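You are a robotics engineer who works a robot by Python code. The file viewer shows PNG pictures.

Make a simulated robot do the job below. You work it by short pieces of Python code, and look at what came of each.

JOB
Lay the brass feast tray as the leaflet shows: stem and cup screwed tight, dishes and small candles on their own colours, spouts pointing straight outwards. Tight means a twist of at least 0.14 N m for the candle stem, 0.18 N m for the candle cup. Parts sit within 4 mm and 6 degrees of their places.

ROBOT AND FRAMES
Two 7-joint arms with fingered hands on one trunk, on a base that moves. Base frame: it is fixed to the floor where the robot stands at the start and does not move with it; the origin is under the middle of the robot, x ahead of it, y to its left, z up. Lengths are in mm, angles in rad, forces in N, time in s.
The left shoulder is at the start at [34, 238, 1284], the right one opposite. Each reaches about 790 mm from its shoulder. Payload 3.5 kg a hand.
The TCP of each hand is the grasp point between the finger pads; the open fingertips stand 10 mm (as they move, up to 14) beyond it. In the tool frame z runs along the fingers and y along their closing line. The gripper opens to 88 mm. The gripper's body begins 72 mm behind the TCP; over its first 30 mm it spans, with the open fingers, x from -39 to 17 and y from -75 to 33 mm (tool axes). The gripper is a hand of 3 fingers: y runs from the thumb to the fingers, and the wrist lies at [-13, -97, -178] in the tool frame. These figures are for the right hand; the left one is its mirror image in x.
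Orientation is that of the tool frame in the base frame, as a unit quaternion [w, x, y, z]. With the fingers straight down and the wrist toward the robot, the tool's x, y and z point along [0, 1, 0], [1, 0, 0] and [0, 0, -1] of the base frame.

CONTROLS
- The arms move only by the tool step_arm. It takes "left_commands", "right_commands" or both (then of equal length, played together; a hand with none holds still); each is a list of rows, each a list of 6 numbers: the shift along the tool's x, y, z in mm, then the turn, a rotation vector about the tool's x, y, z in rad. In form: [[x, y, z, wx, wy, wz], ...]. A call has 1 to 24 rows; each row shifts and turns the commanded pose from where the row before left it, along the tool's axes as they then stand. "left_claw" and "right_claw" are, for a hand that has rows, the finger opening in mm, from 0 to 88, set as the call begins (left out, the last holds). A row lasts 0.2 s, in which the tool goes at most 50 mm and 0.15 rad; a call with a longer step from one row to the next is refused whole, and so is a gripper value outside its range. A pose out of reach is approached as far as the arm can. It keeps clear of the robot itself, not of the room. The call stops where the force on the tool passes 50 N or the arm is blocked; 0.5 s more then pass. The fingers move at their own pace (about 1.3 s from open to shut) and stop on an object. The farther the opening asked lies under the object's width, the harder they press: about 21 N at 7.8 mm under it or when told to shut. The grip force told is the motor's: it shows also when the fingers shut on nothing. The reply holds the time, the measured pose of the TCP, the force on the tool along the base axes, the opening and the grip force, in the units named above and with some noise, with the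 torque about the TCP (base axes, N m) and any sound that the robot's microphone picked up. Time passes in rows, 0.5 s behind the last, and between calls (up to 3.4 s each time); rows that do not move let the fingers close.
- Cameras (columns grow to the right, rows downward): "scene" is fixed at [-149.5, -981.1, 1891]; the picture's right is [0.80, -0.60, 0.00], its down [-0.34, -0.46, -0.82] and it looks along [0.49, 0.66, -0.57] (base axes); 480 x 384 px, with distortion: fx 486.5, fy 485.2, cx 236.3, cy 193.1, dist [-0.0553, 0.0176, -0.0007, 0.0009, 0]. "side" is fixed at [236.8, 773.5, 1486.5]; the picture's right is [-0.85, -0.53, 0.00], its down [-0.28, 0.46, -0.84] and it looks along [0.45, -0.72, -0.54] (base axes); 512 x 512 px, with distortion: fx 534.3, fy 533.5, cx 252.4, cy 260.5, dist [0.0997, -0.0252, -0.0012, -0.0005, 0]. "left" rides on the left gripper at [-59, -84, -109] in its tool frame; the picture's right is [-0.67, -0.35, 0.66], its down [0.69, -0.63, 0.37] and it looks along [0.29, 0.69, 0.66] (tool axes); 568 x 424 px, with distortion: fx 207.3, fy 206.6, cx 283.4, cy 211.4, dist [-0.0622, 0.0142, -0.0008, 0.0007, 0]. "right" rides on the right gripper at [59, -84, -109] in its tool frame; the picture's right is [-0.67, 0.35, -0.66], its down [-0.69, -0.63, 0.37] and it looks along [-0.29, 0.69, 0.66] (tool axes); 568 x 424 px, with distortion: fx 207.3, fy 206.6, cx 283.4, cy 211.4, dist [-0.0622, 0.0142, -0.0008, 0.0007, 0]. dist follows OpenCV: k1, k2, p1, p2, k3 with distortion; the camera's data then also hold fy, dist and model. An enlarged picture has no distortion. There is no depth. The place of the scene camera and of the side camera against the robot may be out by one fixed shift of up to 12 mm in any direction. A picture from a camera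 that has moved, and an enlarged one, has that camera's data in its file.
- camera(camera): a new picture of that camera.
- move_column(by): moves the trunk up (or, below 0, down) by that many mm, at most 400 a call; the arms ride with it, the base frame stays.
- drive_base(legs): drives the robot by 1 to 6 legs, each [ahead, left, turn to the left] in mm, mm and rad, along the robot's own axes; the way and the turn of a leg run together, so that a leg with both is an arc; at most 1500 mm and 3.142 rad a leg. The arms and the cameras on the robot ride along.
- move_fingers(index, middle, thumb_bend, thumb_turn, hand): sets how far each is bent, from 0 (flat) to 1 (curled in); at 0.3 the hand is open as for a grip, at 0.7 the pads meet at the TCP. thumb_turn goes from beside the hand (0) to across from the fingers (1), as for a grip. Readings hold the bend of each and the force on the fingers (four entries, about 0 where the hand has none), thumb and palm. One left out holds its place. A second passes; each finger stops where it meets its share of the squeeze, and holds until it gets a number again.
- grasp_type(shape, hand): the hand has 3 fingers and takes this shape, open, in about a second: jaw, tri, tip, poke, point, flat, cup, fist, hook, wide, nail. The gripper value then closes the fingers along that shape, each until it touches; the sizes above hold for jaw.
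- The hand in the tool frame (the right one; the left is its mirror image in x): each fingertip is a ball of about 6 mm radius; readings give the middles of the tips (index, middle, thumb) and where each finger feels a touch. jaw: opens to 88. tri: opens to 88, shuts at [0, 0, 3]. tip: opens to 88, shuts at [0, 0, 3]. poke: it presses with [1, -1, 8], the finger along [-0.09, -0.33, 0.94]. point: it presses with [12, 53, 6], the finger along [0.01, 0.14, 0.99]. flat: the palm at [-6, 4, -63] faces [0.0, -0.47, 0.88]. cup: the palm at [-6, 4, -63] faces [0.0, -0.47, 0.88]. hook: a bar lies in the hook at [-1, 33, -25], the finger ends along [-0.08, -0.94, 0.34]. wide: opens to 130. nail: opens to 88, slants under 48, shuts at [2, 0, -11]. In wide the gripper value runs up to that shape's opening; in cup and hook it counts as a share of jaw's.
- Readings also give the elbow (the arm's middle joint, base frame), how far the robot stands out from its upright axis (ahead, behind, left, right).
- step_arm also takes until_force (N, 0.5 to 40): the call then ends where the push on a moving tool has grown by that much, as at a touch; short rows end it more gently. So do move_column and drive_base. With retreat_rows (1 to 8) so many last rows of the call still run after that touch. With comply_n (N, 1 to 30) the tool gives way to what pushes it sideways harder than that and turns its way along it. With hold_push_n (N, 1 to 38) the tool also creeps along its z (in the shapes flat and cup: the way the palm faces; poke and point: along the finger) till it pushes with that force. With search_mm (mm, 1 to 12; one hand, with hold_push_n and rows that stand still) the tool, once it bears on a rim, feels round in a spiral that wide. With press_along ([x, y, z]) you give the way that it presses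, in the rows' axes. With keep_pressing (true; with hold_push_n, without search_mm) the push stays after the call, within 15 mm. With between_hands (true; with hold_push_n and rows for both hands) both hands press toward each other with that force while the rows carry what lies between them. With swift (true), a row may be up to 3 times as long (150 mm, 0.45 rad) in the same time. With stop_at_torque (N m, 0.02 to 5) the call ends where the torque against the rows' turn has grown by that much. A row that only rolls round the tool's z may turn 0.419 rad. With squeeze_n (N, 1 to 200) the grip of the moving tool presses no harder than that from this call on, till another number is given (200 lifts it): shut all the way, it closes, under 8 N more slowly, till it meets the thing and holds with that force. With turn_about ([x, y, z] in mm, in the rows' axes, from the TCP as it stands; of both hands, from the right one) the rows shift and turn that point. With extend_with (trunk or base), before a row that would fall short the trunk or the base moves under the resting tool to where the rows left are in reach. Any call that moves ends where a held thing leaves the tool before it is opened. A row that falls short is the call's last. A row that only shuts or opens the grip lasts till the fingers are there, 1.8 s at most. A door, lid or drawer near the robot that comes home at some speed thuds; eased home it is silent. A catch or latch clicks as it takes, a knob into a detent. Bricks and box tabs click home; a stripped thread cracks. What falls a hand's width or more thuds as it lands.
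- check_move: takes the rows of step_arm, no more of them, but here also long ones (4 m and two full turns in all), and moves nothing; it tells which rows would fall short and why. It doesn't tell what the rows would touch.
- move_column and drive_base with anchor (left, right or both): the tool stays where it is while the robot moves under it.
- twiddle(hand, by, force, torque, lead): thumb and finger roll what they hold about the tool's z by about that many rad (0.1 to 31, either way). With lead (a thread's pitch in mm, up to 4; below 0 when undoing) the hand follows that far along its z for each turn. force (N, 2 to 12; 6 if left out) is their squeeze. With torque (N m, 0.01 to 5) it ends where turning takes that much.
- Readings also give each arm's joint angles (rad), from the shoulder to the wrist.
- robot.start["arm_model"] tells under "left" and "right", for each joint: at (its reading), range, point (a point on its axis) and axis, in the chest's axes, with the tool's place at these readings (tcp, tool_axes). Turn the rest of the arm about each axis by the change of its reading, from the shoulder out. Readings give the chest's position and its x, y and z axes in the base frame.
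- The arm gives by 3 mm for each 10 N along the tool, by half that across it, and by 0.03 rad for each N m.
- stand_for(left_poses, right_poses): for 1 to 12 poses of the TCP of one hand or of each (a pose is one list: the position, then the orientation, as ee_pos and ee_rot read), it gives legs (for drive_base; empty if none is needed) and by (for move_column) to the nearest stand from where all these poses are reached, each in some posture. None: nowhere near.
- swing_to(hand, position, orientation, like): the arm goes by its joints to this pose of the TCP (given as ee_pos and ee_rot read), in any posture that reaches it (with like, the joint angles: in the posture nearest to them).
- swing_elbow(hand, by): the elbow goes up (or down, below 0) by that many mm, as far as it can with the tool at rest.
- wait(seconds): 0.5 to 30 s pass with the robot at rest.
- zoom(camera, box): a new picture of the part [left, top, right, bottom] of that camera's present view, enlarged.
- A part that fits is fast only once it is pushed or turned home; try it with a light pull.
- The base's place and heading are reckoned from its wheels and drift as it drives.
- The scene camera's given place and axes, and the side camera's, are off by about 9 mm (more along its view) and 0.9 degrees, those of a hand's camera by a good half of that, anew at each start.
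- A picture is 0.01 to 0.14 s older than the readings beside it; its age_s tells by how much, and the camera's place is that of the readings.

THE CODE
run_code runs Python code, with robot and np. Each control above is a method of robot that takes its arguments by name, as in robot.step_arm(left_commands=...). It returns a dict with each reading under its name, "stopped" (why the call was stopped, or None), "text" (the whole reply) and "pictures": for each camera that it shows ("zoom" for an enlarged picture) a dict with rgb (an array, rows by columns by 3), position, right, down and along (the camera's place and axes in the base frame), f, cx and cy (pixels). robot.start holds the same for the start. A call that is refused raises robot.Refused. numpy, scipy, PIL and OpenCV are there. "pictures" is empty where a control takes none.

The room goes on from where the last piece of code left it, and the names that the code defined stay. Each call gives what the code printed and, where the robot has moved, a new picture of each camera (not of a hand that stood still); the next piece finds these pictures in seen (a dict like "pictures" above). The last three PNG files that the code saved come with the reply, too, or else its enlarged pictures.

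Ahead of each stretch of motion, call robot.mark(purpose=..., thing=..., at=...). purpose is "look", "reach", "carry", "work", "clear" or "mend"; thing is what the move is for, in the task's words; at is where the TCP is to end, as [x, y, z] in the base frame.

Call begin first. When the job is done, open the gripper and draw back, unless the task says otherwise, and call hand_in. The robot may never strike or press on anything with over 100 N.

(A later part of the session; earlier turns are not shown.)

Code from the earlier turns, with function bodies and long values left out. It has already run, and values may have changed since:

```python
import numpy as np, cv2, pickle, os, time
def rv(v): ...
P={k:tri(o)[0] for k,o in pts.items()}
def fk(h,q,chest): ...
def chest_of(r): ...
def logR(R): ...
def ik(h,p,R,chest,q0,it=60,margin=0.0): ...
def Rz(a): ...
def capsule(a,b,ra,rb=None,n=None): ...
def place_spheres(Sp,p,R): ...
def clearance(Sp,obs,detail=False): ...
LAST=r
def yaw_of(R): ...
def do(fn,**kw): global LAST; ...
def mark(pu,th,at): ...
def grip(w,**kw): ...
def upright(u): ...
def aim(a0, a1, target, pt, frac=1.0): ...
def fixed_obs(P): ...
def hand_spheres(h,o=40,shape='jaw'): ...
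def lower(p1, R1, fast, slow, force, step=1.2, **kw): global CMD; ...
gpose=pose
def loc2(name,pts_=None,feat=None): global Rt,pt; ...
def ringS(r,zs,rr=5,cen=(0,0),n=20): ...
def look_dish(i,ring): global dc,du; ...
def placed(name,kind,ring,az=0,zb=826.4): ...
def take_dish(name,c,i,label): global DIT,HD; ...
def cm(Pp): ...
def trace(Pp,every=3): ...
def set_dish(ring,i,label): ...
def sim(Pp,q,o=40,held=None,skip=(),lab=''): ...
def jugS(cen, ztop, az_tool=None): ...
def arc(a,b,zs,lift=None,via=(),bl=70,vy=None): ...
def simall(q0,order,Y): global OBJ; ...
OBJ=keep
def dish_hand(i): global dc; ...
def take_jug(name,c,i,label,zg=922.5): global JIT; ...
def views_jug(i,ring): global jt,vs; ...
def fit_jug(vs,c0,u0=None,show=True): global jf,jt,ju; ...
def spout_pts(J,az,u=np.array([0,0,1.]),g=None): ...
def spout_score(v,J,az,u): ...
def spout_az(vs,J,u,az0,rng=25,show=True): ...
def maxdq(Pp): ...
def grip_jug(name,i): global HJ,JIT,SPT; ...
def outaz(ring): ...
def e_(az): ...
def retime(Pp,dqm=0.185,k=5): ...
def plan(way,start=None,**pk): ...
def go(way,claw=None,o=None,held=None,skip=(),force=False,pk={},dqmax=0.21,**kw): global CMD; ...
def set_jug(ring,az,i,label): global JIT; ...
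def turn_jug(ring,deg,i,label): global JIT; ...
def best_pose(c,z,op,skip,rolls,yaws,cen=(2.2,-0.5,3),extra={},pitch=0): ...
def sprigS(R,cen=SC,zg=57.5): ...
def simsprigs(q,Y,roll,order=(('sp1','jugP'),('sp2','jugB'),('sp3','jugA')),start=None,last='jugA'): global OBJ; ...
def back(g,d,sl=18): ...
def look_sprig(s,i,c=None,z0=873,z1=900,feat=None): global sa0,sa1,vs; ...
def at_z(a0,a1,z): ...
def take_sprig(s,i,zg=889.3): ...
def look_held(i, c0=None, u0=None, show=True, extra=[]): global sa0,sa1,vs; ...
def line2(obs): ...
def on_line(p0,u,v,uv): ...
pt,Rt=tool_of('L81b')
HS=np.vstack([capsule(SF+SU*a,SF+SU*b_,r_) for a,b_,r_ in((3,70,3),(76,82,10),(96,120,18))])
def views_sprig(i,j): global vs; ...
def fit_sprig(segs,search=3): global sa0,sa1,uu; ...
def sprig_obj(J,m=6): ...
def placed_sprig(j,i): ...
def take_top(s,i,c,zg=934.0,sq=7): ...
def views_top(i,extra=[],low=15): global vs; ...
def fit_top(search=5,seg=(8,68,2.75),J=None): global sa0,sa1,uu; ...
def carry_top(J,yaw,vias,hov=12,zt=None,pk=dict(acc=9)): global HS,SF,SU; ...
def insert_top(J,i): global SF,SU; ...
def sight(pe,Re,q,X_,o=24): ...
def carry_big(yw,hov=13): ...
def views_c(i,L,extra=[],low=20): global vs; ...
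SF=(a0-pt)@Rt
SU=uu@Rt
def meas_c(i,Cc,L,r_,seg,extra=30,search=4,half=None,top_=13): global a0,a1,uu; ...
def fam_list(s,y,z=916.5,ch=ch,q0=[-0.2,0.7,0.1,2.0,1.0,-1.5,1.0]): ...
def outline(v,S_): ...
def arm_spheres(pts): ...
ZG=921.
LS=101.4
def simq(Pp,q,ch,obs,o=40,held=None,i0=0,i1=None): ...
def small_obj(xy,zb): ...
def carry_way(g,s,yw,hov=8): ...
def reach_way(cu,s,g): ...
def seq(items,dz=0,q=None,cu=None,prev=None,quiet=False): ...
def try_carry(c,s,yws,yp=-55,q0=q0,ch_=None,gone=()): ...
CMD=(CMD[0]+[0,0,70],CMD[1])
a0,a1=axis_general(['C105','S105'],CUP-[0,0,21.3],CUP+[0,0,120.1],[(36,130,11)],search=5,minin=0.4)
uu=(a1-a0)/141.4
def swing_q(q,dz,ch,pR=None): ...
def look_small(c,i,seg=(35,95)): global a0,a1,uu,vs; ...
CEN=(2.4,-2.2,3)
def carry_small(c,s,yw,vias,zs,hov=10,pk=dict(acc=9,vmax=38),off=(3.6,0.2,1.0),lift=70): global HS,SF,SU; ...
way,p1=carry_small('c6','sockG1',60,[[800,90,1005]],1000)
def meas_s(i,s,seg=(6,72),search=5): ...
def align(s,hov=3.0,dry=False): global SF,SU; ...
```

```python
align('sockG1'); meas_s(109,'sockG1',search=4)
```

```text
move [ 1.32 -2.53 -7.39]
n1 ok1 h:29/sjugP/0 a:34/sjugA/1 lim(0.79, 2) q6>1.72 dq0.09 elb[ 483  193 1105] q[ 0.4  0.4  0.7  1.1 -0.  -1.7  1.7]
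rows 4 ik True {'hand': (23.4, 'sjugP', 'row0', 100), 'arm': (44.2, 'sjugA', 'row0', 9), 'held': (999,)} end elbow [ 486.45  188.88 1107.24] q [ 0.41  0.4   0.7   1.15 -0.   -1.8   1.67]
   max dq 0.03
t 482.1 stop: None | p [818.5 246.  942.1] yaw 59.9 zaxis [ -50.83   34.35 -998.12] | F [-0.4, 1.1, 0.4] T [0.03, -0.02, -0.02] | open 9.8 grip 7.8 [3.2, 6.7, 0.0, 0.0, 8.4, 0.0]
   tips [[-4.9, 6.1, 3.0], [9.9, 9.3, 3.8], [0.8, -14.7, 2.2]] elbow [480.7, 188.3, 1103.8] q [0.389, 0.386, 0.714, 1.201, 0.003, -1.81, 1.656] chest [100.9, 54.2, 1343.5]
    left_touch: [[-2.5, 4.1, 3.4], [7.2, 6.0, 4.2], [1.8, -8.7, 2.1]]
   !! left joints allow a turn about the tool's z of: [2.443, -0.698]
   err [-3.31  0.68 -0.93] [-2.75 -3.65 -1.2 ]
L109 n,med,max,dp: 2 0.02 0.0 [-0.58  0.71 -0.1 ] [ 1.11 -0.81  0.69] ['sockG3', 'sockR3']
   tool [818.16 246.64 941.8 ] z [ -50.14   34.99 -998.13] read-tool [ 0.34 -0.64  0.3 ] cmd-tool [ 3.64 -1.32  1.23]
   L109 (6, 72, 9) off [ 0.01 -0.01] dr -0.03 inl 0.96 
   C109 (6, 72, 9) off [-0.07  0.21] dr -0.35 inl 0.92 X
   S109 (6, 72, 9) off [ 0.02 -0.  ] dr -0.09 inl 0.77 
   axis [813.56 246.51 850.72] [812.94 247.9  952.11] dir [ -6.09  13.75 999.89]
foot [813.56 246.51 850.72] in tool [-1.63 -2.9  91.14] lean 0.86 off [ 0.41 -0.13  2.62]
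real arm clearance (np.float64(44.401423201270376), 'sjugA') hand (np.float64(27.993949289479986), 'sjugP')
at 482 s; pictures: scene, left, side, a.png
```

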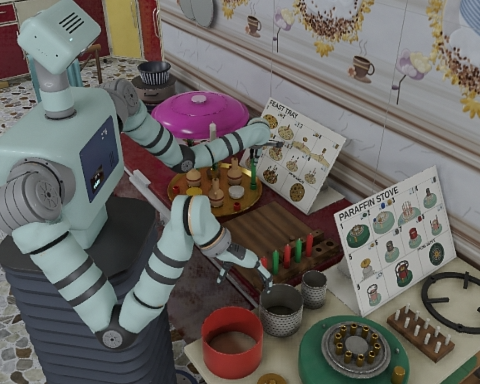

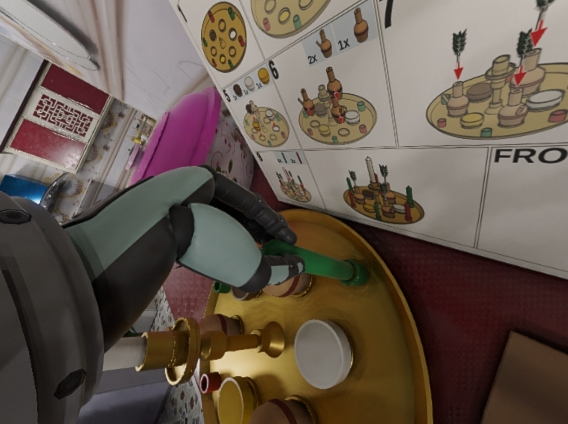

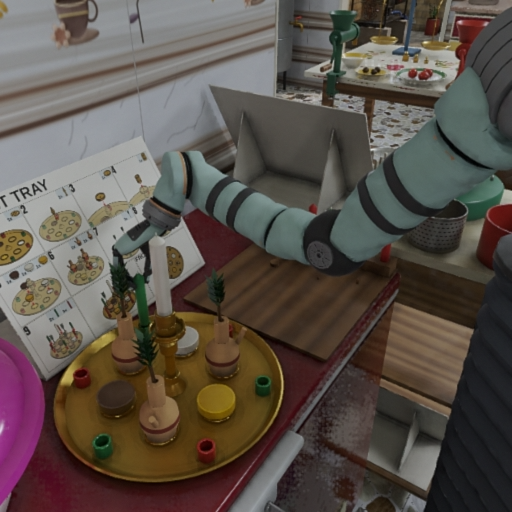

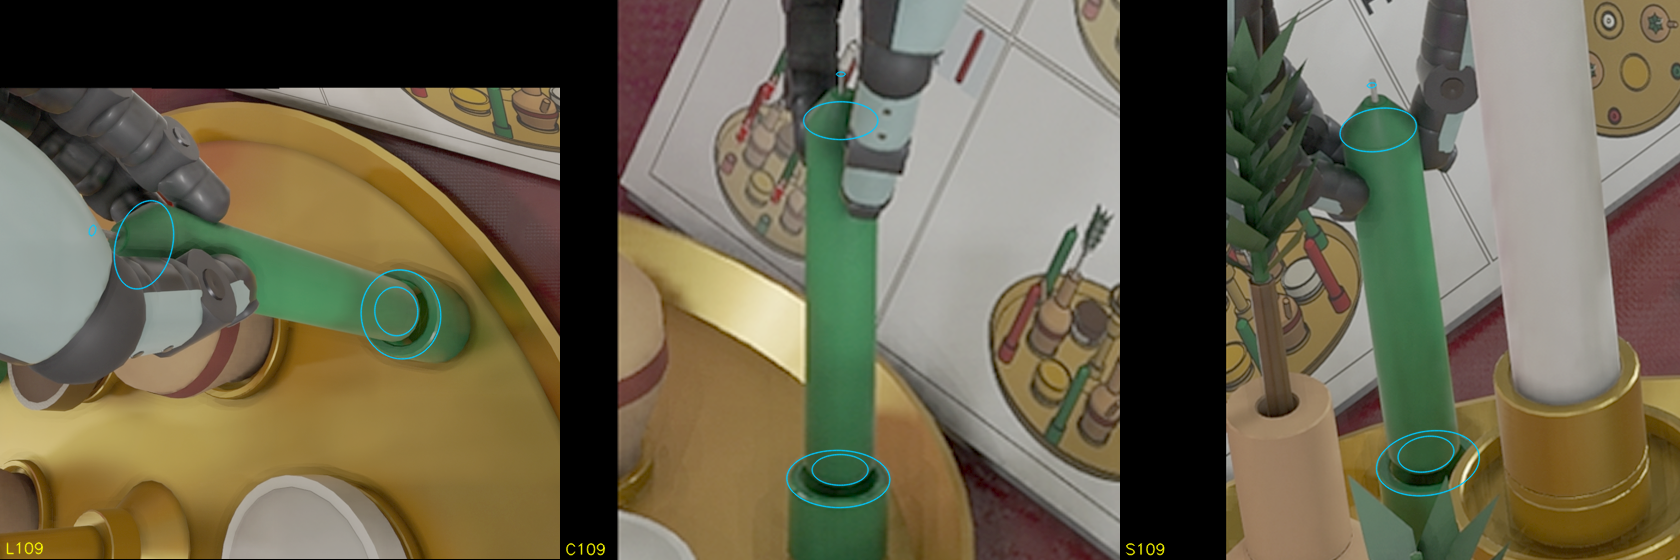

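```python
def insert_s(s,i,name,force=7.0):
    global SF,SU
    SF=(a0-pt)@Rt; SU=uu@Rt
    d=np.r_[(P[s]-at_z(a0,a1,a0[2]+6))[:2],-1.0]; hh=a0[2]-P[s][2]+21
    mark('work',name,CMD[0]+d-[0,0,hh-1]); r=lower(CMD[0]+d,CMD[1],0,hh+7,force,step=1.7)
    meas_s(i,s,seg=(28,72),search=3)
insert_s('sockG1',110,'small green candle')
```

```text
t 486.5 stop: stopped in row 20 (left hand): the force on the tool changed by as much as was asked; the commanded pose now lies on the row's line, as far along as the tool got | p [819.2 245.5 917.8] yaw 59.8 zaxis [ -48.85   33.87 -998.23] | F [0.2, 0.8, 2.6] T [0.03, 0.0, 0.0] | open 8.7 grip 11.9 [4.9, 9.2, 0.0, 0.0, 12.2, 0.0]
   tips [[-4.9, 6.1, 3.0], [10.0, 9.6, 2.8], [-1.0, -13.0, 1.7]] elbow [480.1, 193.9, 1102.7] q [0.382, 0.393, 0.693, 1.119, -0.019, -1.726, 1.677] chest [100.4, 54.0, 1343.5]
    left_touch: [[-2.9, 3.4, 3.2], [8.3, 6.5, 2.8], [1.2, -9.2, 1.8]]
   !! left joints allow a turn about the tool's z of: [2.269, -0.698]
   !! stopped in row 20 (left hand): the force on the tool changed by as much as was asked; the commanded pose now lies on the row's line, as far along as the tool got
   err [-2.23  0.13  6.39] [-3.33 -5.56 -3.15]
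L110 n,med,max,dp: 2 0.01 0.0 [-0.54  0.61  0.09] [-0.11  0.06  1.01] ['sockG3', 'sockG1']
   tool [818.26 246.06 918.66] z [ -50.11   32.99 -998.2 ] read-tool [ 0.94 -0.56 -0.86] cmd-tool [ 3.17 -0.69  0.07]
   L110 (28, 72, 9) off [ 0.01 -0.06] dr 0.02 inl 0.92 
   C110 (28, 72, 9) off [-0.12  0.33] dr -0.33 inl 1.00 X
   S110 (28, 72, 9) off [ 0.01 -0.03] dr -0.09 inl 0.75 
   axis [813.4  246.35 827.57] [813.11 247.72 928.96] dir [ -2.89  13.52 999.9 ]
foot [813.4  246.35 827.57] in tool [-1.12 -2.5  91.18] lean 0.79 off [  0.26  -0.29 -20.52]
real arm clearance (np.float64(34.80361496756987), 'sjugA') hand (np.float64(28.403608970035307), 'sjugP')
at 486 s; pictures: scene, left, side, a.png
```

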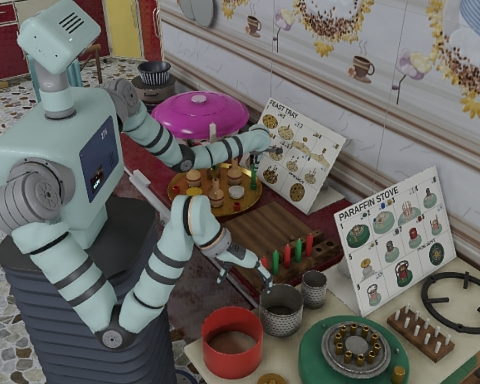

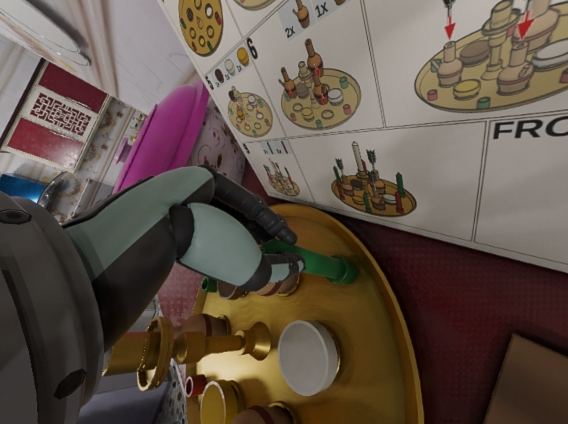

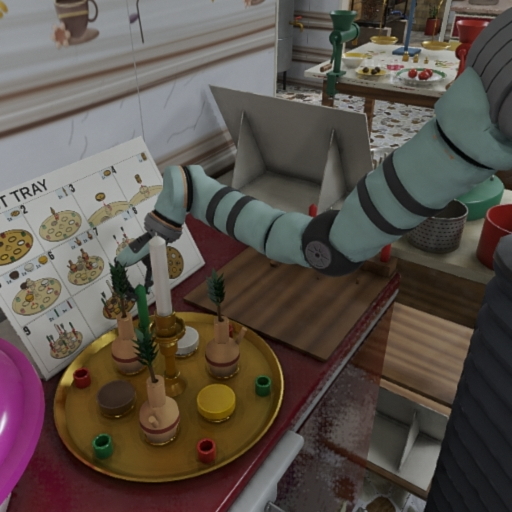

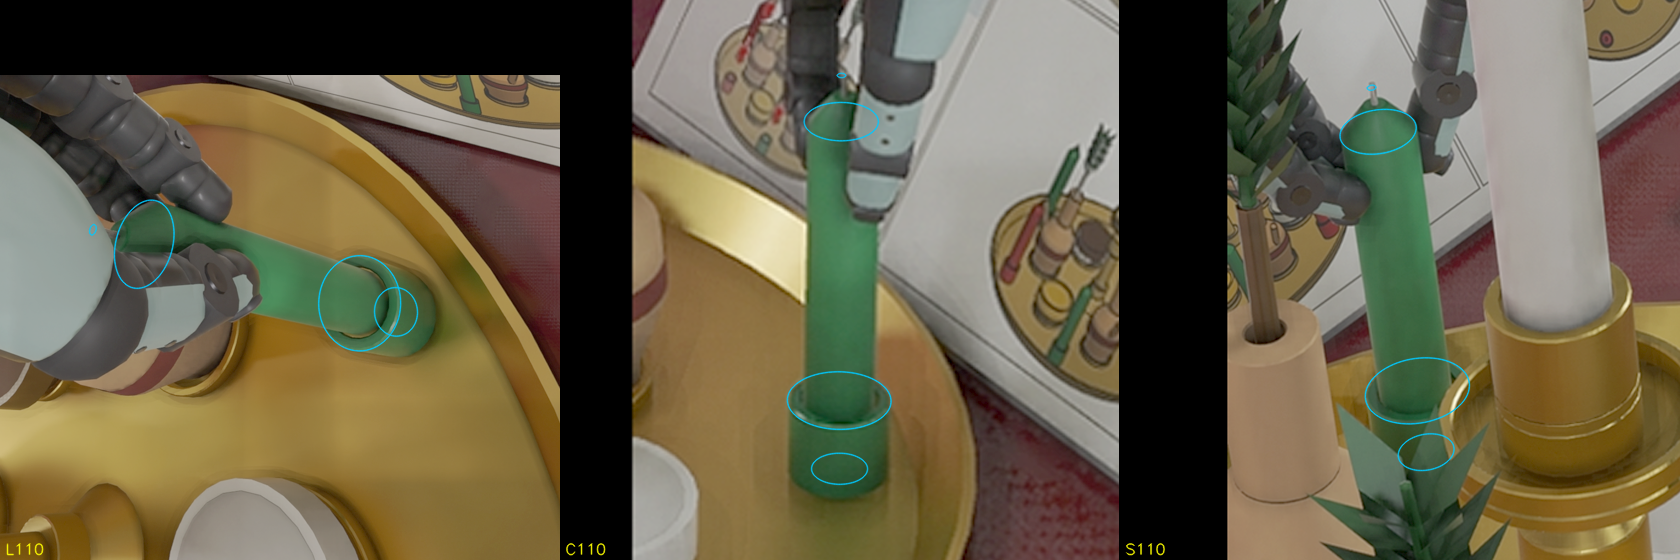

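```python
OFF=np.array([3.9,0.4,1.8])
def reach_small(c,s,vias,zs,yp=-55,hov=0):
    OBJ['p'+s]=small_obj(P[s],827.4)
    g=gpose(P[c],ZG,yp,CEN); gg=(g[0]+OFF,g[1])
    way=[(np.r_[CMD[0][:2],zs],CMD[1],(min(40,zs-CMD[0][2]-48),45))]+[(np.array(v,float),None,80) for v in vias]+[(gg[0]+[0,0,72],gg[1],(60,30)),(gg[0]+[0,0,hov],gg[1],0)]
    Pp=plan(way); ch=chest_of(LAST); o2={**fixed_obs(P),**OBJ}; o3={k:v for k,v in o2.items() if k not in(c,'p'+s)}
    q,t=simq(Pp,LAST['left_joint angles'],ch,o3,44); print(t,'maxdq %.2f'%maxdq(Pp))
    H=hand_spheres('left',44); print('   to the two candles',[int(clearance(place_spheres(H,p-OFF,R),{k:o2[k] for k in(c,'p'+s)},True)[0]) for p,R in Pp]); cm(Pp)
    print([tuple(int(x) for x in p[0]) for p in Pp]); return way,gg,q
way,gg,q=reach_small('c5','sockG1',[[790,100,1010]],1005)
try_carry('c5','sockR2',(-55,-45),q0=q,ch_=chest_of(LAST))
```

```text
n22 ok1 h:19/c4/22 a:36/sjugA/0 lim(0.62, 2) q6>1.19 dq0.12 elb[ 466  112 1106] q[ 0.5  0.2 -0.   1.2  0.7 -1.2  0.2] maxdq 0.12
   to the two candles [11, 11, 15, 37, 51, 60, 77, 100, 125, 151, 179, 206, 182, 159, 130, 103, 77, 55, 41, 27, 12, 9, 9]
every row is in reach
[(821, 245, 918), (821, 245, 927), (821, 245, 949), (820, 242, 982), (815, 217, 1004), (809, 190, 1006), (803, 162, 1007), (797, 134, 1008), (790, 107, 1008), (783, 80, 1008), (775, 52, 1007), (767, 25, 1006), (759, -1, 1005), (751, -28, 1004), (743, -55, 1003), (735, -82, 1002), (727, -109, 1001), (719, -136, 999), (711, -163, 994), (704, -186, 975), (704, -187, 949), (704, -187, 932), (704, -187, 925)]
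sockR2 -55 n25 ok0 h:27/sjugP/25 a:51/bigP/25 c:17/sjugP/15 lim(0.21, 4) q6>1.39 dq0.26 elb[ 517  331 1185] q[ 0.2  0.9  1.2  0.5  1.2 -1.6 -1.1]
sockR2 -45 n25 ok1 h:24/sjugB/25 a:53/bigP/25 c:17/sjugP/15 lim(0.38, 4) q6>1.39 dq0.23 elb[ 517  336 1190] q[ 0.2  0.9  1.   0.4  1.3 -1.4 -1.1]
at 486 s; pictures: scene, side
```

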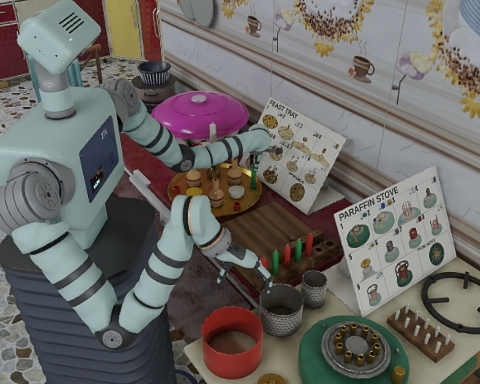

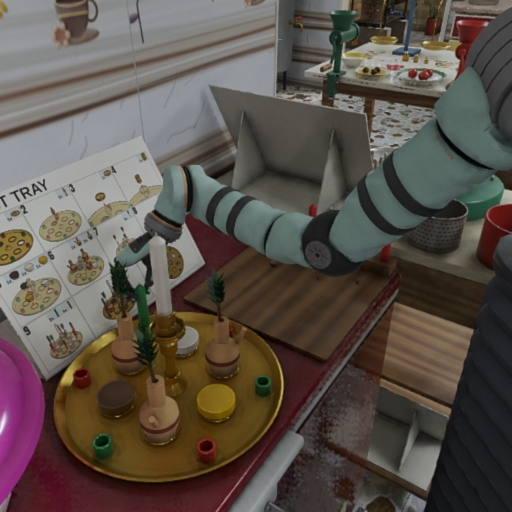

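```python
mark('clear','small green candle',CMD[0]+[0,0,60]); grip(44)
mark('reach','small red candle',gg[0]); r=go(way,skip=('c5','psockG1'),o=44)
look_small('c5',111,seg=(32,80))
```

```text
t 488.0 stop: None | p [818.8 246.1 917.4] yaw 59.9 zaxis [ -52.76   34.86 -998.  ] | F [0.3, -0.6, -0.1] T [0.0, 0.01, -0.01] | open 43.8 grip 0.0 [0.0, 0.0, 0.0, 0.0, 0.0, 0.0]
   tips [[-5.7, 27.8, 2.9], [8.7, 28.4, 3.3], [0.2, -29.1, 2.5]] elbow [480.1, 193.9, 1102.7] q [0.38, 0.393, 0.691, 1.117, -0.021, -1.723, 1.679] chest [100.8, 54.2, 1343.5]
    left_mean force: [0.16, -0.05, 0.79]
   !! left joints allow a turn about the tool's z of: [2.269, -0.698]
rows 22 ik True {'hand': (18.6, 'c4', 'row22', 15), 'arm': (35.8, 'sjugA', 'row0', 9), 'held': (999,)} end elbow [ 466.12  112.29 1106.11] q [ 0.52  0.25 -0.04  1.16  0.67 -1.19  0.21]
   max dq 0.12
t 492.8 stop: None | p [ 698.9 -187.   923.2] yaw -55.0 zaxis [   5.72    1.8  -999.98] | F [0.1, -0.5, -0.9] T [0.01, -0.01, 0.02] | open 44.2 grip 0.0 [0.1, 0.0, 0.0, 0.1, 0.1, 0.0]
   tips [[-5.7, 27.8, 2.9], [8.7, 28.4, 3.3], [-0.9, -28.9, 3.3]] elbow [459.1, 114.5, 1102.5] q [0.497, 0.244, -0.049, 1.204, 0.661, -1.208, 0.232] chest [100.1, 53.2, 1343.1]
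   !! left joints allow a turn about the tool's z of: [1.047, -1.571]
   err [-5.23  0.31 -2.6 ] [ 1.8  -5.72  0.39]
   (no features) tool [ 699.81 -186.79  923.35] cmd-tool [ 4.33 -0.51  2.45]
   L111 (32, 80, 9) off [ 0.03 -0.03] dr -0.04 inl 0.85 
   C111 (32, 80, 9) off [-0.01  0.  ] dr 0.04 inl 0.81 
   axis [ 700.82 -184.17  831.6 ] [ 700.91 -184.1   933.  ] dir [   0.86    0.66 1000.  ]
axis at grip height in tool [ 2.42 -1.57  2.37] foot in tool [ 1.75 -1.7  91.76] lean 0.06
at 493 s; pictures: scene, left, side, a.png
```

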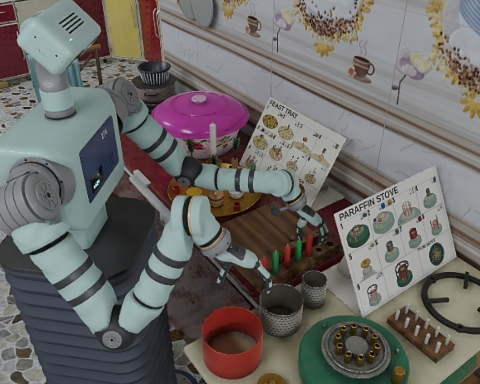

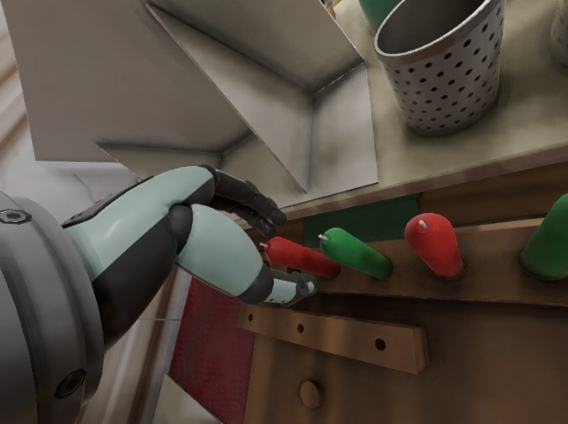

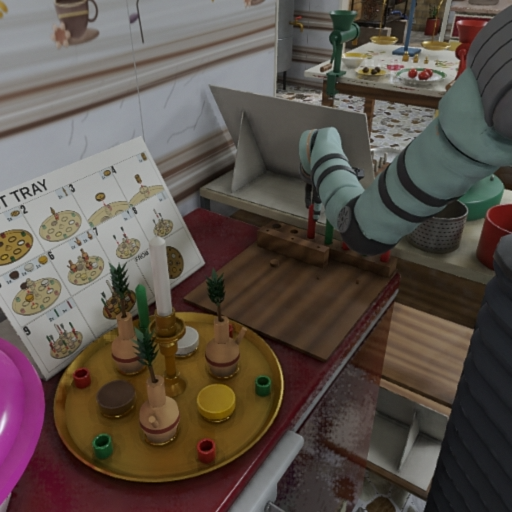

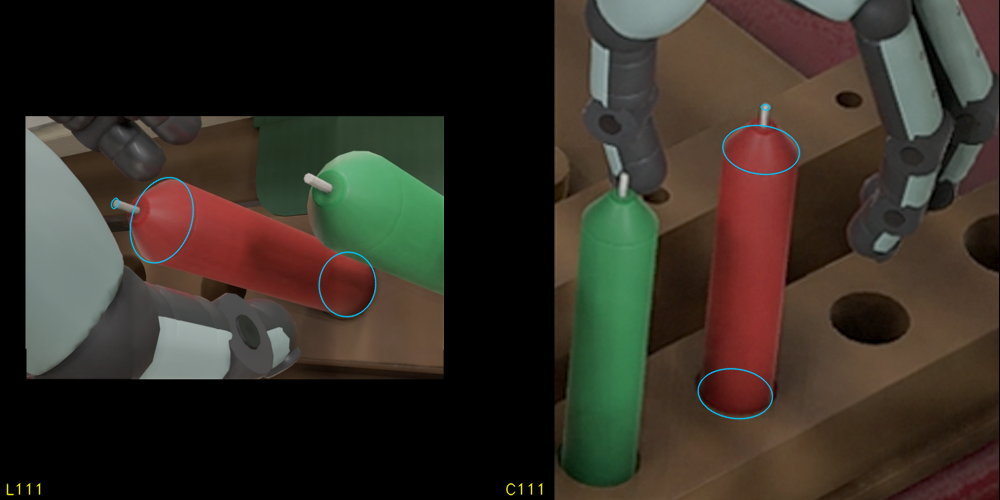

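```python
r=grip(0,squeeze_n=12); look_small('c5',112,seg=(32,72))
print('last time in the air: SF',SF,'SU',SU)
SF_AIR=np.array([-1.3,-2.7]); SU_AIR=np.array([0.058,0.005,-1.0]); SU_AIR/=np.linalg.norm(SU_AIR)
def carry_small(c,s,yw,vias,zs,hov=10,pk=dict(acc=9,vmax=38),off=(3.6,-0.3,1.0),lift=70,mix=0.8):
    global SF,SU,HS
    SF=(a0-pt)@Rt; SU=uu@Rt; SF[:2]+=mix*(SF_AIR-SF[:2]); SU=SU+mix*(SU_AIR-SU); SU/=np.linalg.norm(SU); HS=capsule(SF+SU*9,SF+SU*(LS-4),9)
    R1=upright(CMD[1]@SU)@CMD[1]; R1=Rz(np.radians(yw-yaw_of(R1)))@R1; p1=P[s]+[0,0,hov]-R1@SF+np.array(off)
    way=[(CMD[0]+[0,0,lift],CMD[1],(lift-36,50))]+[(np.array(v[:3],float),None if len(v)<4 else Rz(np.radians(v[3]-yaw_of(R1)))@R1,80) for v in vias]+[(np.r_[p1[:2],zs],R1,(45,min(60,(zs-p1[2])*0.6))),(p1,R1,0)]
    Pp=plan(way,**pk); ch=chest_of(LAST); o2={k:v for k,v in {**fixed_obs(P),**OBJ}.items() if k!=c}
    q,t=simq(Pp,LAST['left_joint angles'],ch,o2,22,HS,4,len(Pp)-3); print(t,'maxdq %.2f'%maxdq(Pp)); print(simq(Pp[4:],ik('left',*Pp[4],ch,np.array(LAST['left_joint angles']))[0],ch,o2,22)[1])
    o=np.array(off); print('  seated:',simq([(p1-o,R1),(p1-o-[0,0,hov+22],R1)],q,ch,o2,44)[1]); print('  sight',sight(p1,R1,q,P[s]),sight(p1,R1,q,P[s]+[0,0,50])); cm(Pp)
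    print([tuple(int(x) for x in p[0]) for p in Pp])
    return way,p1
for yw in (-45,-37): way,p1=carry_small('c5','sockR2',yw,[[790,170,1150]],1150)
```

```text
t 494.5 stop: None | p [ 699.2 -187.2  923.2] yaw -55.0 zaxis [   5.72    1.8  -999.98] | F [-0.3, -0.3, 0.0] T [-0.04, -0.02, 0.0] | open 8.1 grip 8.4 [1.2, 1.6, 0.1, 0.1, 2.6, 0.0]
   tips [[-4.6, 7.3, 3.9], [9.7, 9.4, 3.7], [0.0, -15.7, 3.1]] elbow [459.1, 114.5, 1102.5] q [0.499, 0.244, -0.049, 1.203, 0.66, -1.206, 0.232] chest [100.0, 53.3, 1343.1]
    left_mean force: [0.13, 0.1, 0.29]
    left_touch: [[-2.3, 6.0, 3.8], [7.2, 5.4, 3.8], [0.1, -12.2, 3.3]]
   !! left joints allow a turn about the tool's z of: [1.047, -1.571]
   (no features) tool [ 700.1  -186.97  923.4 ] cmd-tool [ 4.03 -0.34  2.4 ]
   L112 (32, 72, 9) off [ 0.01 -0.03] dr -0.06 inl 0.73 
   C112 (32, 72, 9) off [ 0.01 -0.05] dr 0.04 inl 0.83 
   axis [ 700.75 -183.99  831.59] [ 700.11 -182.71  932.98] dir [ -6.31  12.67 999.9 ]
axis at grip height in tool [ 2.41 -3.32  2.41] foot in tool [ 1.64 -2.25 91.82] lean 0.81
last time in the air: SF [-1.63 -2.9  91.14] SU [ 0.07  0.01 -1.  ]
n27 ok1 h:18/c4/0 a:55/bigP/27 c:28/sjugP/18 lim(0.65, 2) q6>1.19 dq0.15 elb[ 496  335 1163] q[ 0.1  0.8  1.1  0.7  1.3 -1.6 -0.9] maxdq 0.15
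n23 ok1 h:32/sjugP/23 a:55/bigP/23 lim(0.69, 2) q6>1.52 dq0.15 elb[ 496  335 1163] q[ 0.1  0.8  1.1  0.7  1.3 -1.6 -0.9]
  seated: n1 ok1 h:16/sjugB/1 a:43/sjugB/1 lim(0.55, 4) q6>1.44 dq0.18 elb[ 501  332 1167] q[ 0.2  0.8  1.1  0.6  1.3 -1.4 -1. ]
  sight [76, 58] [37, 23]
every row is in reach
[(704, -187, 925), (704, -187, 933), (704, -187, 949), (704, -185, 974), (709, -166, 1001), (716, -134, 1018), (724, -100, 1033), (733, -66, 1047), (741, -33, 1062), (749, 0, 1076), (757, 34, 1091), (765, 67, 1105), (773, 101, 1120), (781, 136, 1133), (788, 172, 1142), (794, 208, 1147), (799, 245, 1149), (804, 283, 1150), (809, 320, 1150), (813, 357, 1148), (817, 383, 1123), (817, 388, 1086), (817, 388, 1048), (817, 388, 1015), (817, 388, 988), (817, 388, 968), (817, 388, 956), (817, 388, 950)]
n27 ok1 h:18/c4/0 a:51/bigP/27 c:28/sjugP/18 lim(0.65, 2) q6>1.19 dq0.14 elb[ 483  331 1146] q[ 0.1  0.8  1.1  0.9  1.2 -1.5 -0.7] maxdq 0.14
n23 ok1 h:34/sjugP/22 a:51/bigP/23 lim(0.69, 2) q6>1.50 dq0.14 elb[ 483  330 1146] q[ 0.1  0.8  1.1  0.9  1.2 -1.5 -0.7]
  seated: n1 ok1 h:13/sjugB/1 a:36/sjugB/1 lim(0.71, 4) q6>1.39 dq0.14 elb[ 485  327 1147] q[ 0.1  0.8  1.1  0.7  1.2 -1.4 -0.8]
  sight [78, 58] [37, 23]
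every row is in reach
[(704, -187, 925), (704, -187, 933), (704, -187, 949), (704, -185, 974), (709, -166, 1001), (716, -134, 1018), (724, -100, 1033), (733, -66, 1047), (741, -33, 1062), (749, 0, 1076), (757, 34, 1091), (765, 67, 1105), (773, 101, 1120), (781, 136, 1133), (788, 172, 1142), (794, 208, 1147), (799, 245, 1149), (804, 283, 1150), (809, 320, 1150), (814, 357, 1148), (817, 383, 1123), (818, 388, 1086), (818, 388, 1048), (818, 388, 1015), (818, 388, 988), (818, 388, 968), (818, 388, 956), (818, 388, 950)]
at 494 s; pictures: scene, left, side, a.png
```

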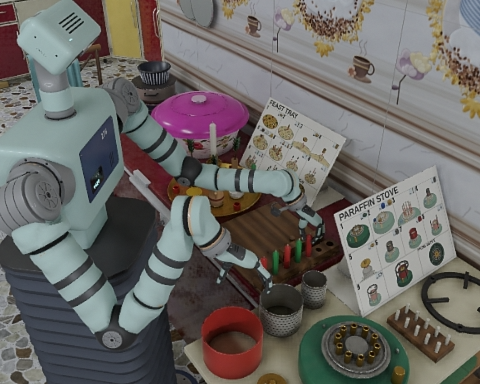

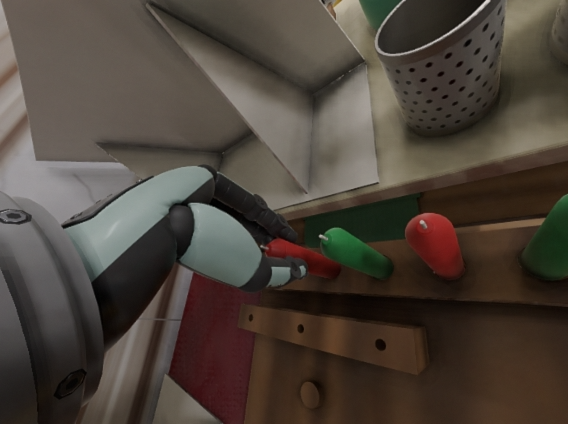

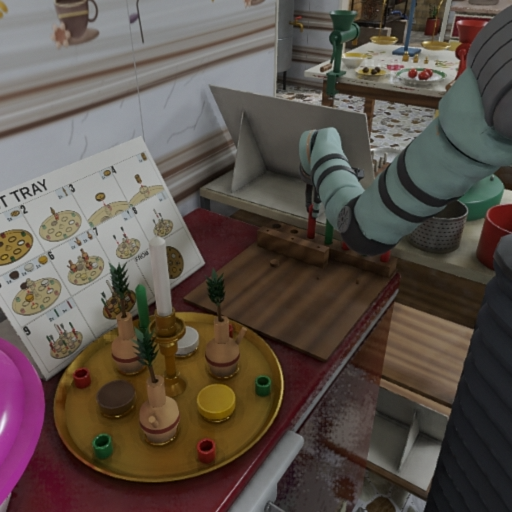

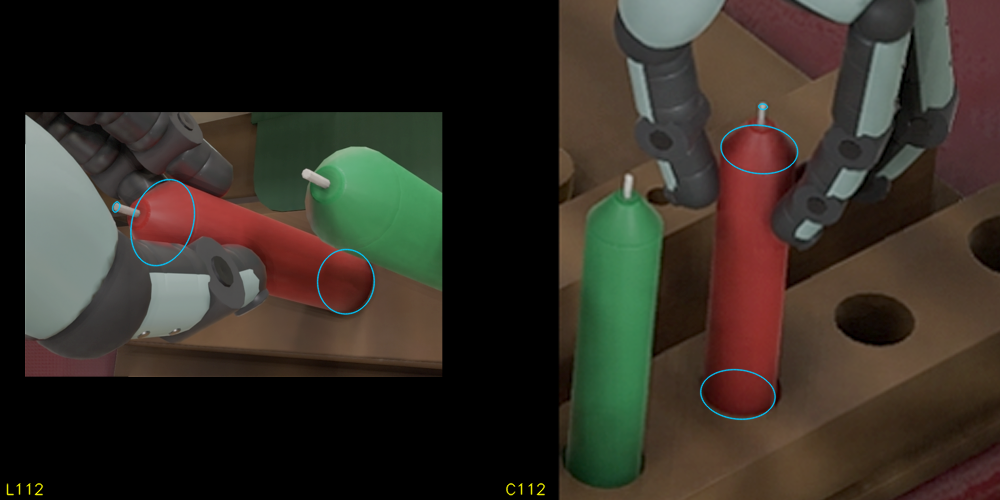

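```python
def readings():
    r=robot.zoom(camera='left',box=[200,180,400,330]); print({k:r[k] for k in r if k in('time_s','left_opening','left_gripper_force','left_finger forces','left_fingertips','left_touch','left_ft_force')}); return r
r=readings(); print(r.keys())
way,p1=carry_small('c5','sockR2',-50,[[790,170,1150]],1150)
```

```text
{}
dict_keys(['stopped', 'text', '2.70 times; it has an f, cx and cy of its own', 'pictures'])
n27 ok1 h:18/c4/0 a:58/bigP/27 c:28/sjugP/18 lim(0.6, 4) q6>1.19 dq0.15 elb[ 505  338 1176] q[ 0.2  0.9  1.1  0.6  1.3 -1.6 -1. ] maxdq 0.15
n23 ok1 h:28/sjugP/21 a:58/bigP/23 lim(0.6, 4) q6>1.52 dq0.15 elb[ 505  337 1176] q[ 0.2  0.9  1.1  0.6  1.3 -1.6 -1. ]
  seated: n1 ok1 h:22/sjugB/1 a:51/sjugB/1 lim(0.39, 4) q6>1.45 dq0.25 elb[ 516  335 1188] q[ 0.2  0.9  1.1  0.4  1.3 -1.4 -1.2]
  sight [75, 58] [36, 23]
every row is in reach
[(704, -187, 925), (704, -187, 933), (704, -187, 949), (704, -185, 974), (709, -166, 1001), (716, -134, 1018), (724, -100, 1033), (733, -66, 1047), (741, -33, 1062), (749, 0, 1076), (757, 34, 1091), (765, 67, 1105), (773, 101, 1120), (781, 136, 1133), (788, 172, 1142), (794, 208, 1147), (799, 245, 1149), (804, 283, 1150), (808, 320, 1150), (813, 357, 1148), (816, 383, 1123), (817, 389, 1086), (817, 389, 1048), (817, 389, 1015), (817, 389, 988), (817, 389, 968), (817, 389, 956), (817, 389, 950)]
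at 494 s; pictures: scene, side, 2631_zoom.png
```

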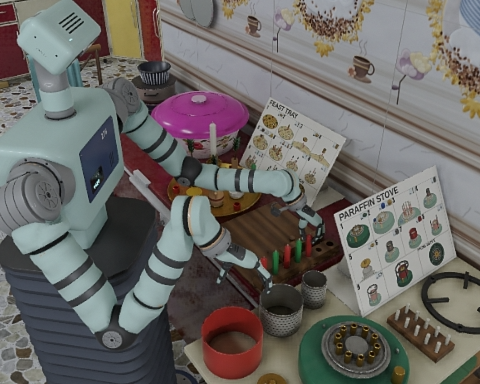

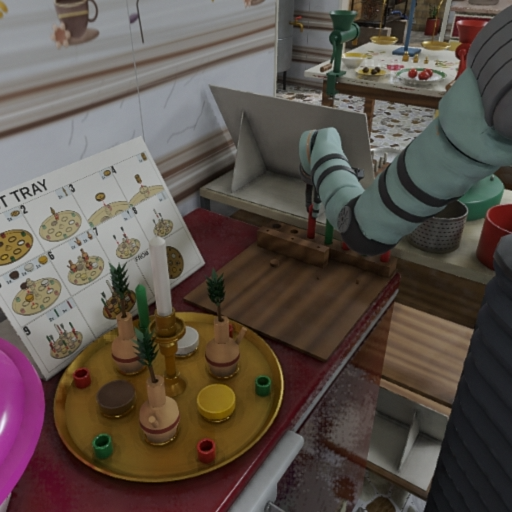

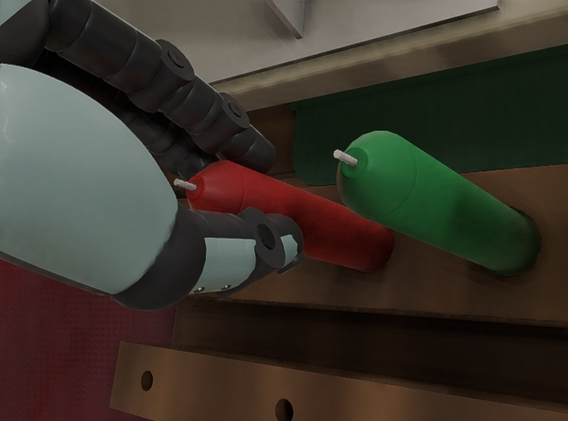

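```python
r=do('wait',seconds=0.5)
```

```text
t 495.0 stop: None | p [ 699.2 -187.   923.1] yaw -55.0 zaxis [   7.02    4.31 -999.97] | F [-0.4, -0.3, 0.3] T [-0.01, -0.02, 0.0] | open 7.7 grip 7.7 [4.0, 5.3, 0.0, 0.0, 8.6, 0.1]
   tips [[-5.5, 8.0, 2.4], [9.7, 9.4, 3.7], [-1.4, -14.2, 2.6]] elbow [459.1, 114.5, 1102.5] q [0.499, 0.244, -0.049, 1.203, 0.66, -1.206, 0.232] chest [100.1, 53.3, 1343.1]
    left_mean force: [-0.04, 0.06, 0.5]
    left_touch: [[-3.4, 4.7, 3.3], [7.7, 6.8, 3.9], [0.7, -10.0, 2.4]]
at 495 s; pictures: scene, side
```

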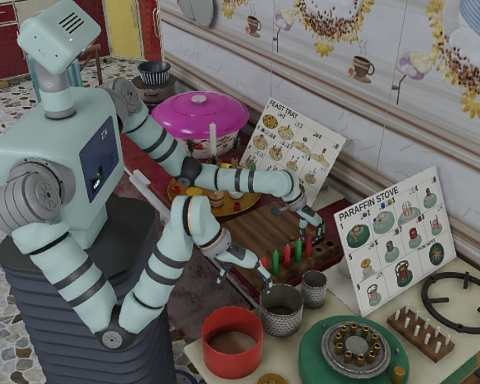

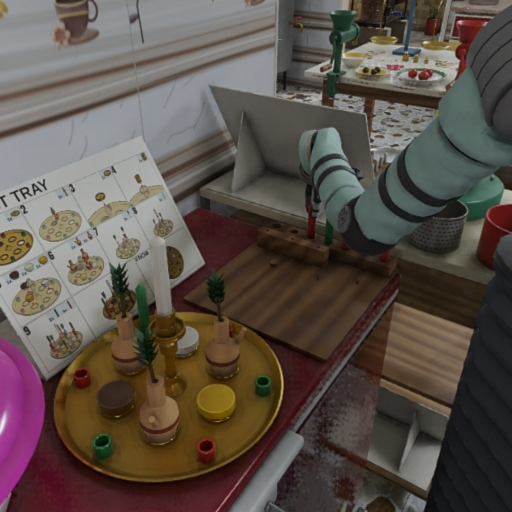

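```python
PK=dict(acc=11,vmax=44)
way,p1=carry_small('c5','sockR2',-48,[[790,170,1150]],1150,pk=PK)
assert len(plan(way,**PK))-1<=24
OBJ.pop('c5'); mark('carry','small red candle',p1-[0,0,31]); r=go(way,held=HS,skip=('cblock',),pk=PK,o=22)
meas_s(113,'sockR2',search=6)
```

```text
n24 ok1 h:18/c4/0 a:57/bigP/24 c:28/sjugP/16 lim(0.65, 4) q6>1.19 dq0.17 elb[ 501  336 1170] q[ 0.2  0.9  1.1  0.7  1.3 -1.6 -0.9] maxdq 0.17
n20 ok1 h:30/sjugP/20 a:57/bigP/20 lim(0.65, 4) q6>1.55 dq0.17 elb[ 501  336 1170] q[ 0.2  0.9  1.1  0.7  1.3 -1.6 -0.9]
  seated: n1 ok1 h:19/sjugB/1 a:47/sjugB/1 lim(0.46, 4) q6>1.45 dq0.21 elb[ 510  334 1178] q[ 0.2  0.9  1.1  0.5  1.3 -1.5 -1.1]
  sight [75, 58] [36, 23]
every row is in reach
[(704, -187, 925), (704, -187, 934), (704, -187, 952), (705, -183, 981), (711, -155, 1008), (720, -117, 1025), (730, -78, 1042), (739, -40, 1059), (748, -1, 1076), (758, 37, 1092), (767, 75, 1109), (776, 114, 1125), (785, 154, 1138), (792, 196, 1146), (798, 239, 1149), (804, 281, 1150), (809, 324, 1150), (814, 366, 1144), (817, 387, 1109), (817, 388, 1066), (817, 388, 1026), (817, 388, 994), (817, 388, 971), (817, 388, 957), (817, 388, 950)]
rows 24 ik True {'hand': (18.5, 'c4', 'row0', 14), 'arm': (56.7, 'bigP', 'row24', 8), 'held': (11.0, 'sockR2', 'row24', 0)} end elbow [ 501.33  336.29 1170.03] q [ 0.16  0.85  1.08  0.68  1.32 -1.58 -0.93]
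   max dq 0.17
t 500.7 stop: None | p [813.1 389.9 948.9] yaw -48.0 zaxis [  39.08   32.13 -998.72] | F [-0.2, 0.2, -0.7] T [0.01, -0.04, 0.02] | open 6.8 grip 8.3 [2.2, 7.7, 0.1, 0.0, 8.4, 0.0]
   tips [[-4.6, 5.5, 2.9], [9.7, 9.4, 3.7], [-0.6, -14.3, 3.2]] elbow [490.6, 338.3, 1160.9] q [0.115, 0.822, 1.075, 0.763, 1.347, -1.599, -0.885] chest [101.5, 55.7, 1343.8]
    left_touch: [[-1.9, 2.9, 3.3], [7.8, 5.6, 3.8], [0.6, -9.6, 3.6]]
   !! left joints allow a turn about the tool's z of: [0.175, -2.793]
   err [-4.35  0.91 -1.95] [ 1.17 -2.31 -0.32]
L113 n,med,max,dp: 7 0.08 0.3 [-0.07  0.32  0.17] [ 0.11  0.33 -1.48] ['sockR2']
   tool [813.19 390.22 949.74] z [  38.94   33.26 -998.69] read-tool [-0.09 -0.32 -0.84] cmd-tool [ 4.26 -1.23  1.11]
   L113 (6, 72, 9) off [ 0.02 -0.02] dr 0.01 inl 0.94 
   C113 (6, 72, 9) off [-0.19 -0.01] dr 0.14 inl 0.81 
   S113 (6, 72, 9) off [-0.02 -0.06] dr -0.17 inl 0.75 
   axis [813.14 393.19 858.08] [816.54 395.62 959.39] dir [ 33.55  23.99 999.15]
foot [813.14 393.19 858.08] in tool [-2.74 -2.36 91.64] lean 2.36 off [-1.81 -0.41  9.98]
real arm clearance (np.float64(62.078572501919126), 'bigP') hand (np.float64(26.744449013861292), 'sjugP')
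at 501 s; pictures: scene, left, side, a.png
```

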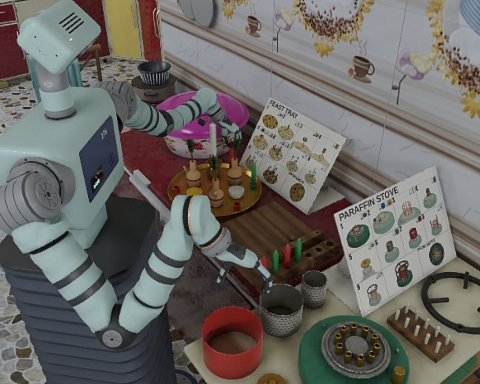

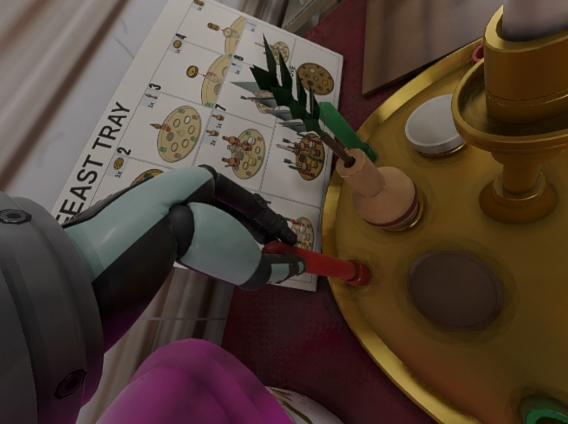

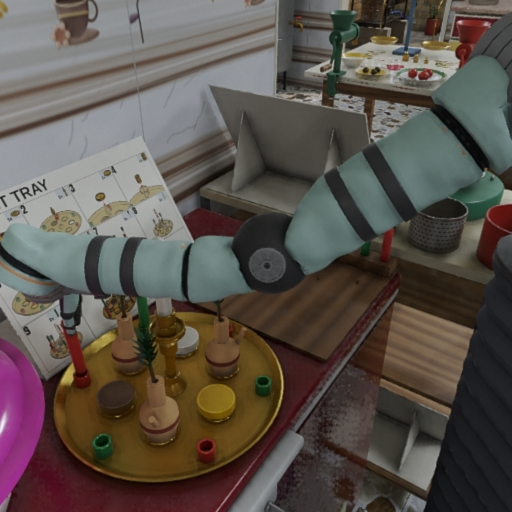

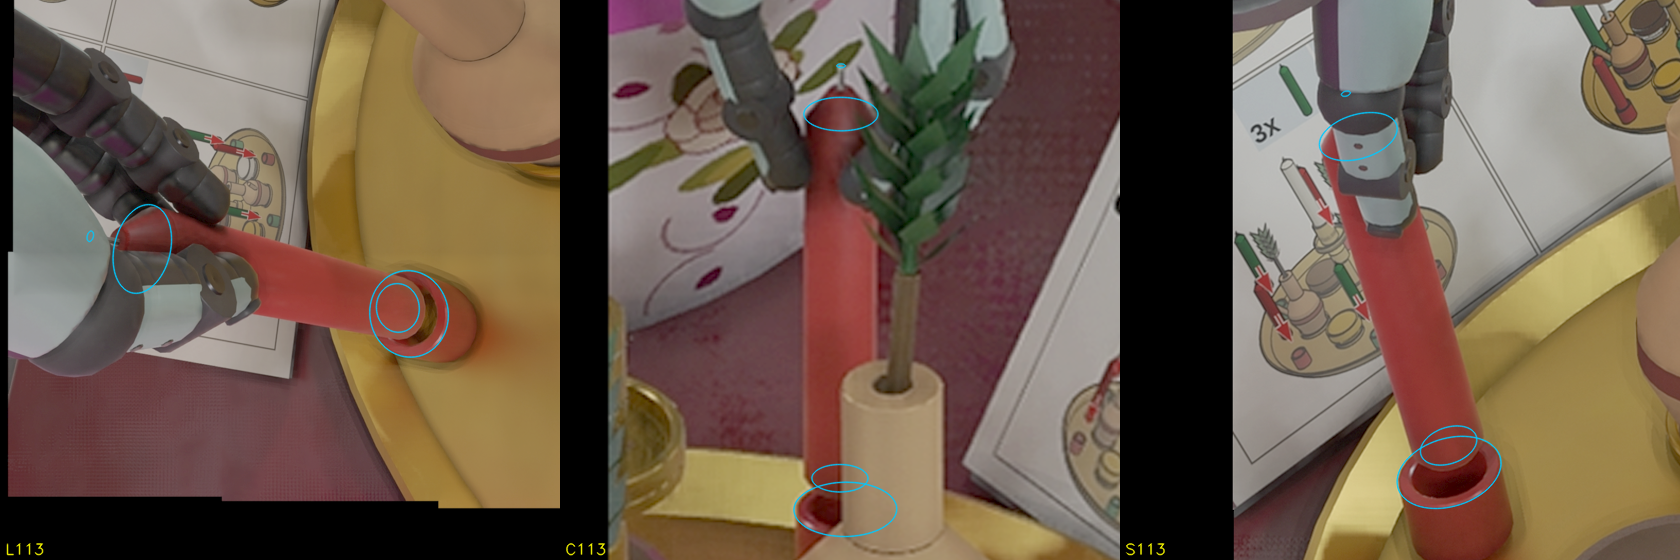

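```python
align('sockR2',dry=True); print((at_z(a0,a1,pt[2]-3)-pt)@Rt, uu@Rt)
o=pt-CMD[0]; H=hand_spheres('left',44)
for fr in (1.0,0.7,0.5):
    p1,R1=aim(a0,a1,P['sockR2']+[0,0,3],pt,fr); print(fr,simq([(p1+o,R1),(p1+o-[0,0,25],R1)],LAST['left_joint angles'],chest_of(LAST),{**fixed_obs(P),**OBJ},40)[1])
```

```text
move [-1.27 -1.79 -7.13]
n1 ok1 h:12/sjugB/1 a:39/sjugB/1 lim(0.64, 4) q6>1.46 dq0.13 elb[ 492  334 1156] q[ 0.1  0.8  1.1  0.7  1.3 -1.5 -1. ]
[ 5.43 -1.84  3.28] [ 0.09  0.01 -1.  ]
1.0 n1 ok1 h:12/sjugB/1 a:39/sjugB/1 lim(0.64, 4) q6>1.46 dq0.13 elb[ 492  334 1156] q[ 0.1  0.8  1.1  0.7  1.3 -1.5 -1. ]
0.7 n1 ok1 h:15/sjugB/1 a:41/sjugB/1 lim(0.6, 4) q6>1.46 dq0.14 elb[ 497  335 1161] q[ 0.1  0.8  1.1  0.6  1.3 -1.5 -1. ]
0.5 n1 ok1 h:17/sjugB/1 a:43/sjugB/1 lim(0.57, 4) q6>1.46 dq0.15 elb[ 500  335 1165] q[ 0.2  0.8  1.1  0.6  1.3 -1.5 -1.1]
at 501 s; pictures: none, as the robot has not moved
```

```python
def align(s,hov=3.0,dry=False,dyaw=0,frac=1.0):
    global SF,SU
    SF=(a0-pt)@Rt; SU=uu@Rt; Rc=Rz(np.radians(dyaw))@rv(logR(upright(a1-a0))*frac); p1=CMD[0]+(P[s]+[0,0,hov]+Rc@(pt-a0))-pt; R1=Rc@CMD[1]; print('move',p1-CMD[0])
    ch=chest_of(LAST); obs={**fixed_obs(P),**OBJ}; o=pt-CMD[0]
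    print(simq([(p1+o,R1),(p1+o-[0,0,hov+22],R1)],LAST['left_joint angles'],ch,obs,40)[1])
    if not dry: go([(p1,R1,0)],pk=dict(acc=3,vmax=6,wmax=0.04),o=22)
align('sockR2',dyaw=-6); meas_s(114,'sockR2',search=4)
```

```text
move [-1.79 -1.45 -7.13]
n1 ok1 h:19/sjugP/1 a:46/sjugB/1 lim(0.49, 4) q6>1.49 dq0.16 elb[ 507  337 1174] q[ 0.2  0.9  1.1  0.5  1.3 -1.5 -1.2]
rows 4 ik True {'hand': (21.4, 'sjugP', 'row4', 21), 'arm': (56.8, 'bigP', 'row4', 8), 'held': (999,)} end elbow [ 502.07  338.59 1169.56] q [ 0.15  0.85  1.06  0.66  1.35 -1.58 -1.05]
   max dq 0.04
t 501.8 stop: None | p [811.2 387.8 943. ] yaw -53.9 zaxis [  72.32   48.82 -996.19] | F [0.2, -0.6, 0.1] T [0.03, -0.01, -0.05] | open 6.8 grip 8.5 [2.4, 7.7, 0.0, 0.0, 8.4, 0.0]
   tips [[-4.6, 5.5, 2.9], [9.7, 9.4, 3.7], [-0.6, -14.3, 3.2]] elbow [494.6, 338.9, 1165.0] q [0.127, 0.833, 1.07, 0.714, 1.368, -1.604, -1.018] chest [101.5, 55.8, 1343.8]
    left_touch: [[-2.3, 3.2, 2.8], [8.1, 5.2, 4.3], [1.2, -10.1, 2.2]]
   !! left joints allow a turn about the tool's z of: [0.175, -2.967]
   err [-4.46  0.26 -0.72] [1.36 3.16 2.53]
L114 n,med,max,dp: 5 0.23 0.4 [ 0.51  0.06 -0.15] [ 0.8   1.01 -0.33] ['sockR2']
   tool [812.23 388.17 943.12] z [  72.71   50.21 -996.09] read-tool [-1.03 -0.37 -0.12] cmd-tool [ 3.43 -0.63  0.6 ]
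   L114 (6, 72, 9) off [ 0.03 -0.  ] dr -0.01 inl 0.94 
   C114 (6, 72, 9) off [-0.35 -0.32] dr 0.22 inl 0.71 
   S114 (6, 72, 9) off [-0.12 -0.08] dr -0.14 inl 0.77 
   axis [815.24 393.01 851.59] [815.52 393.06 952.99] dir [   2.75    0.53 1000.  ]
foot [815.24 393.01 851.59] in tool [-2.82 -2.34 91.63] lean 0.16 off [ 0.3  -0.58  3.49]
real arm clearance (np.float64(60.44185638388272), 'bigP') hand (np.float64(19.187087131921565), 'sjugP')
at 502 s; pictures: scene, left, side, a.png
```

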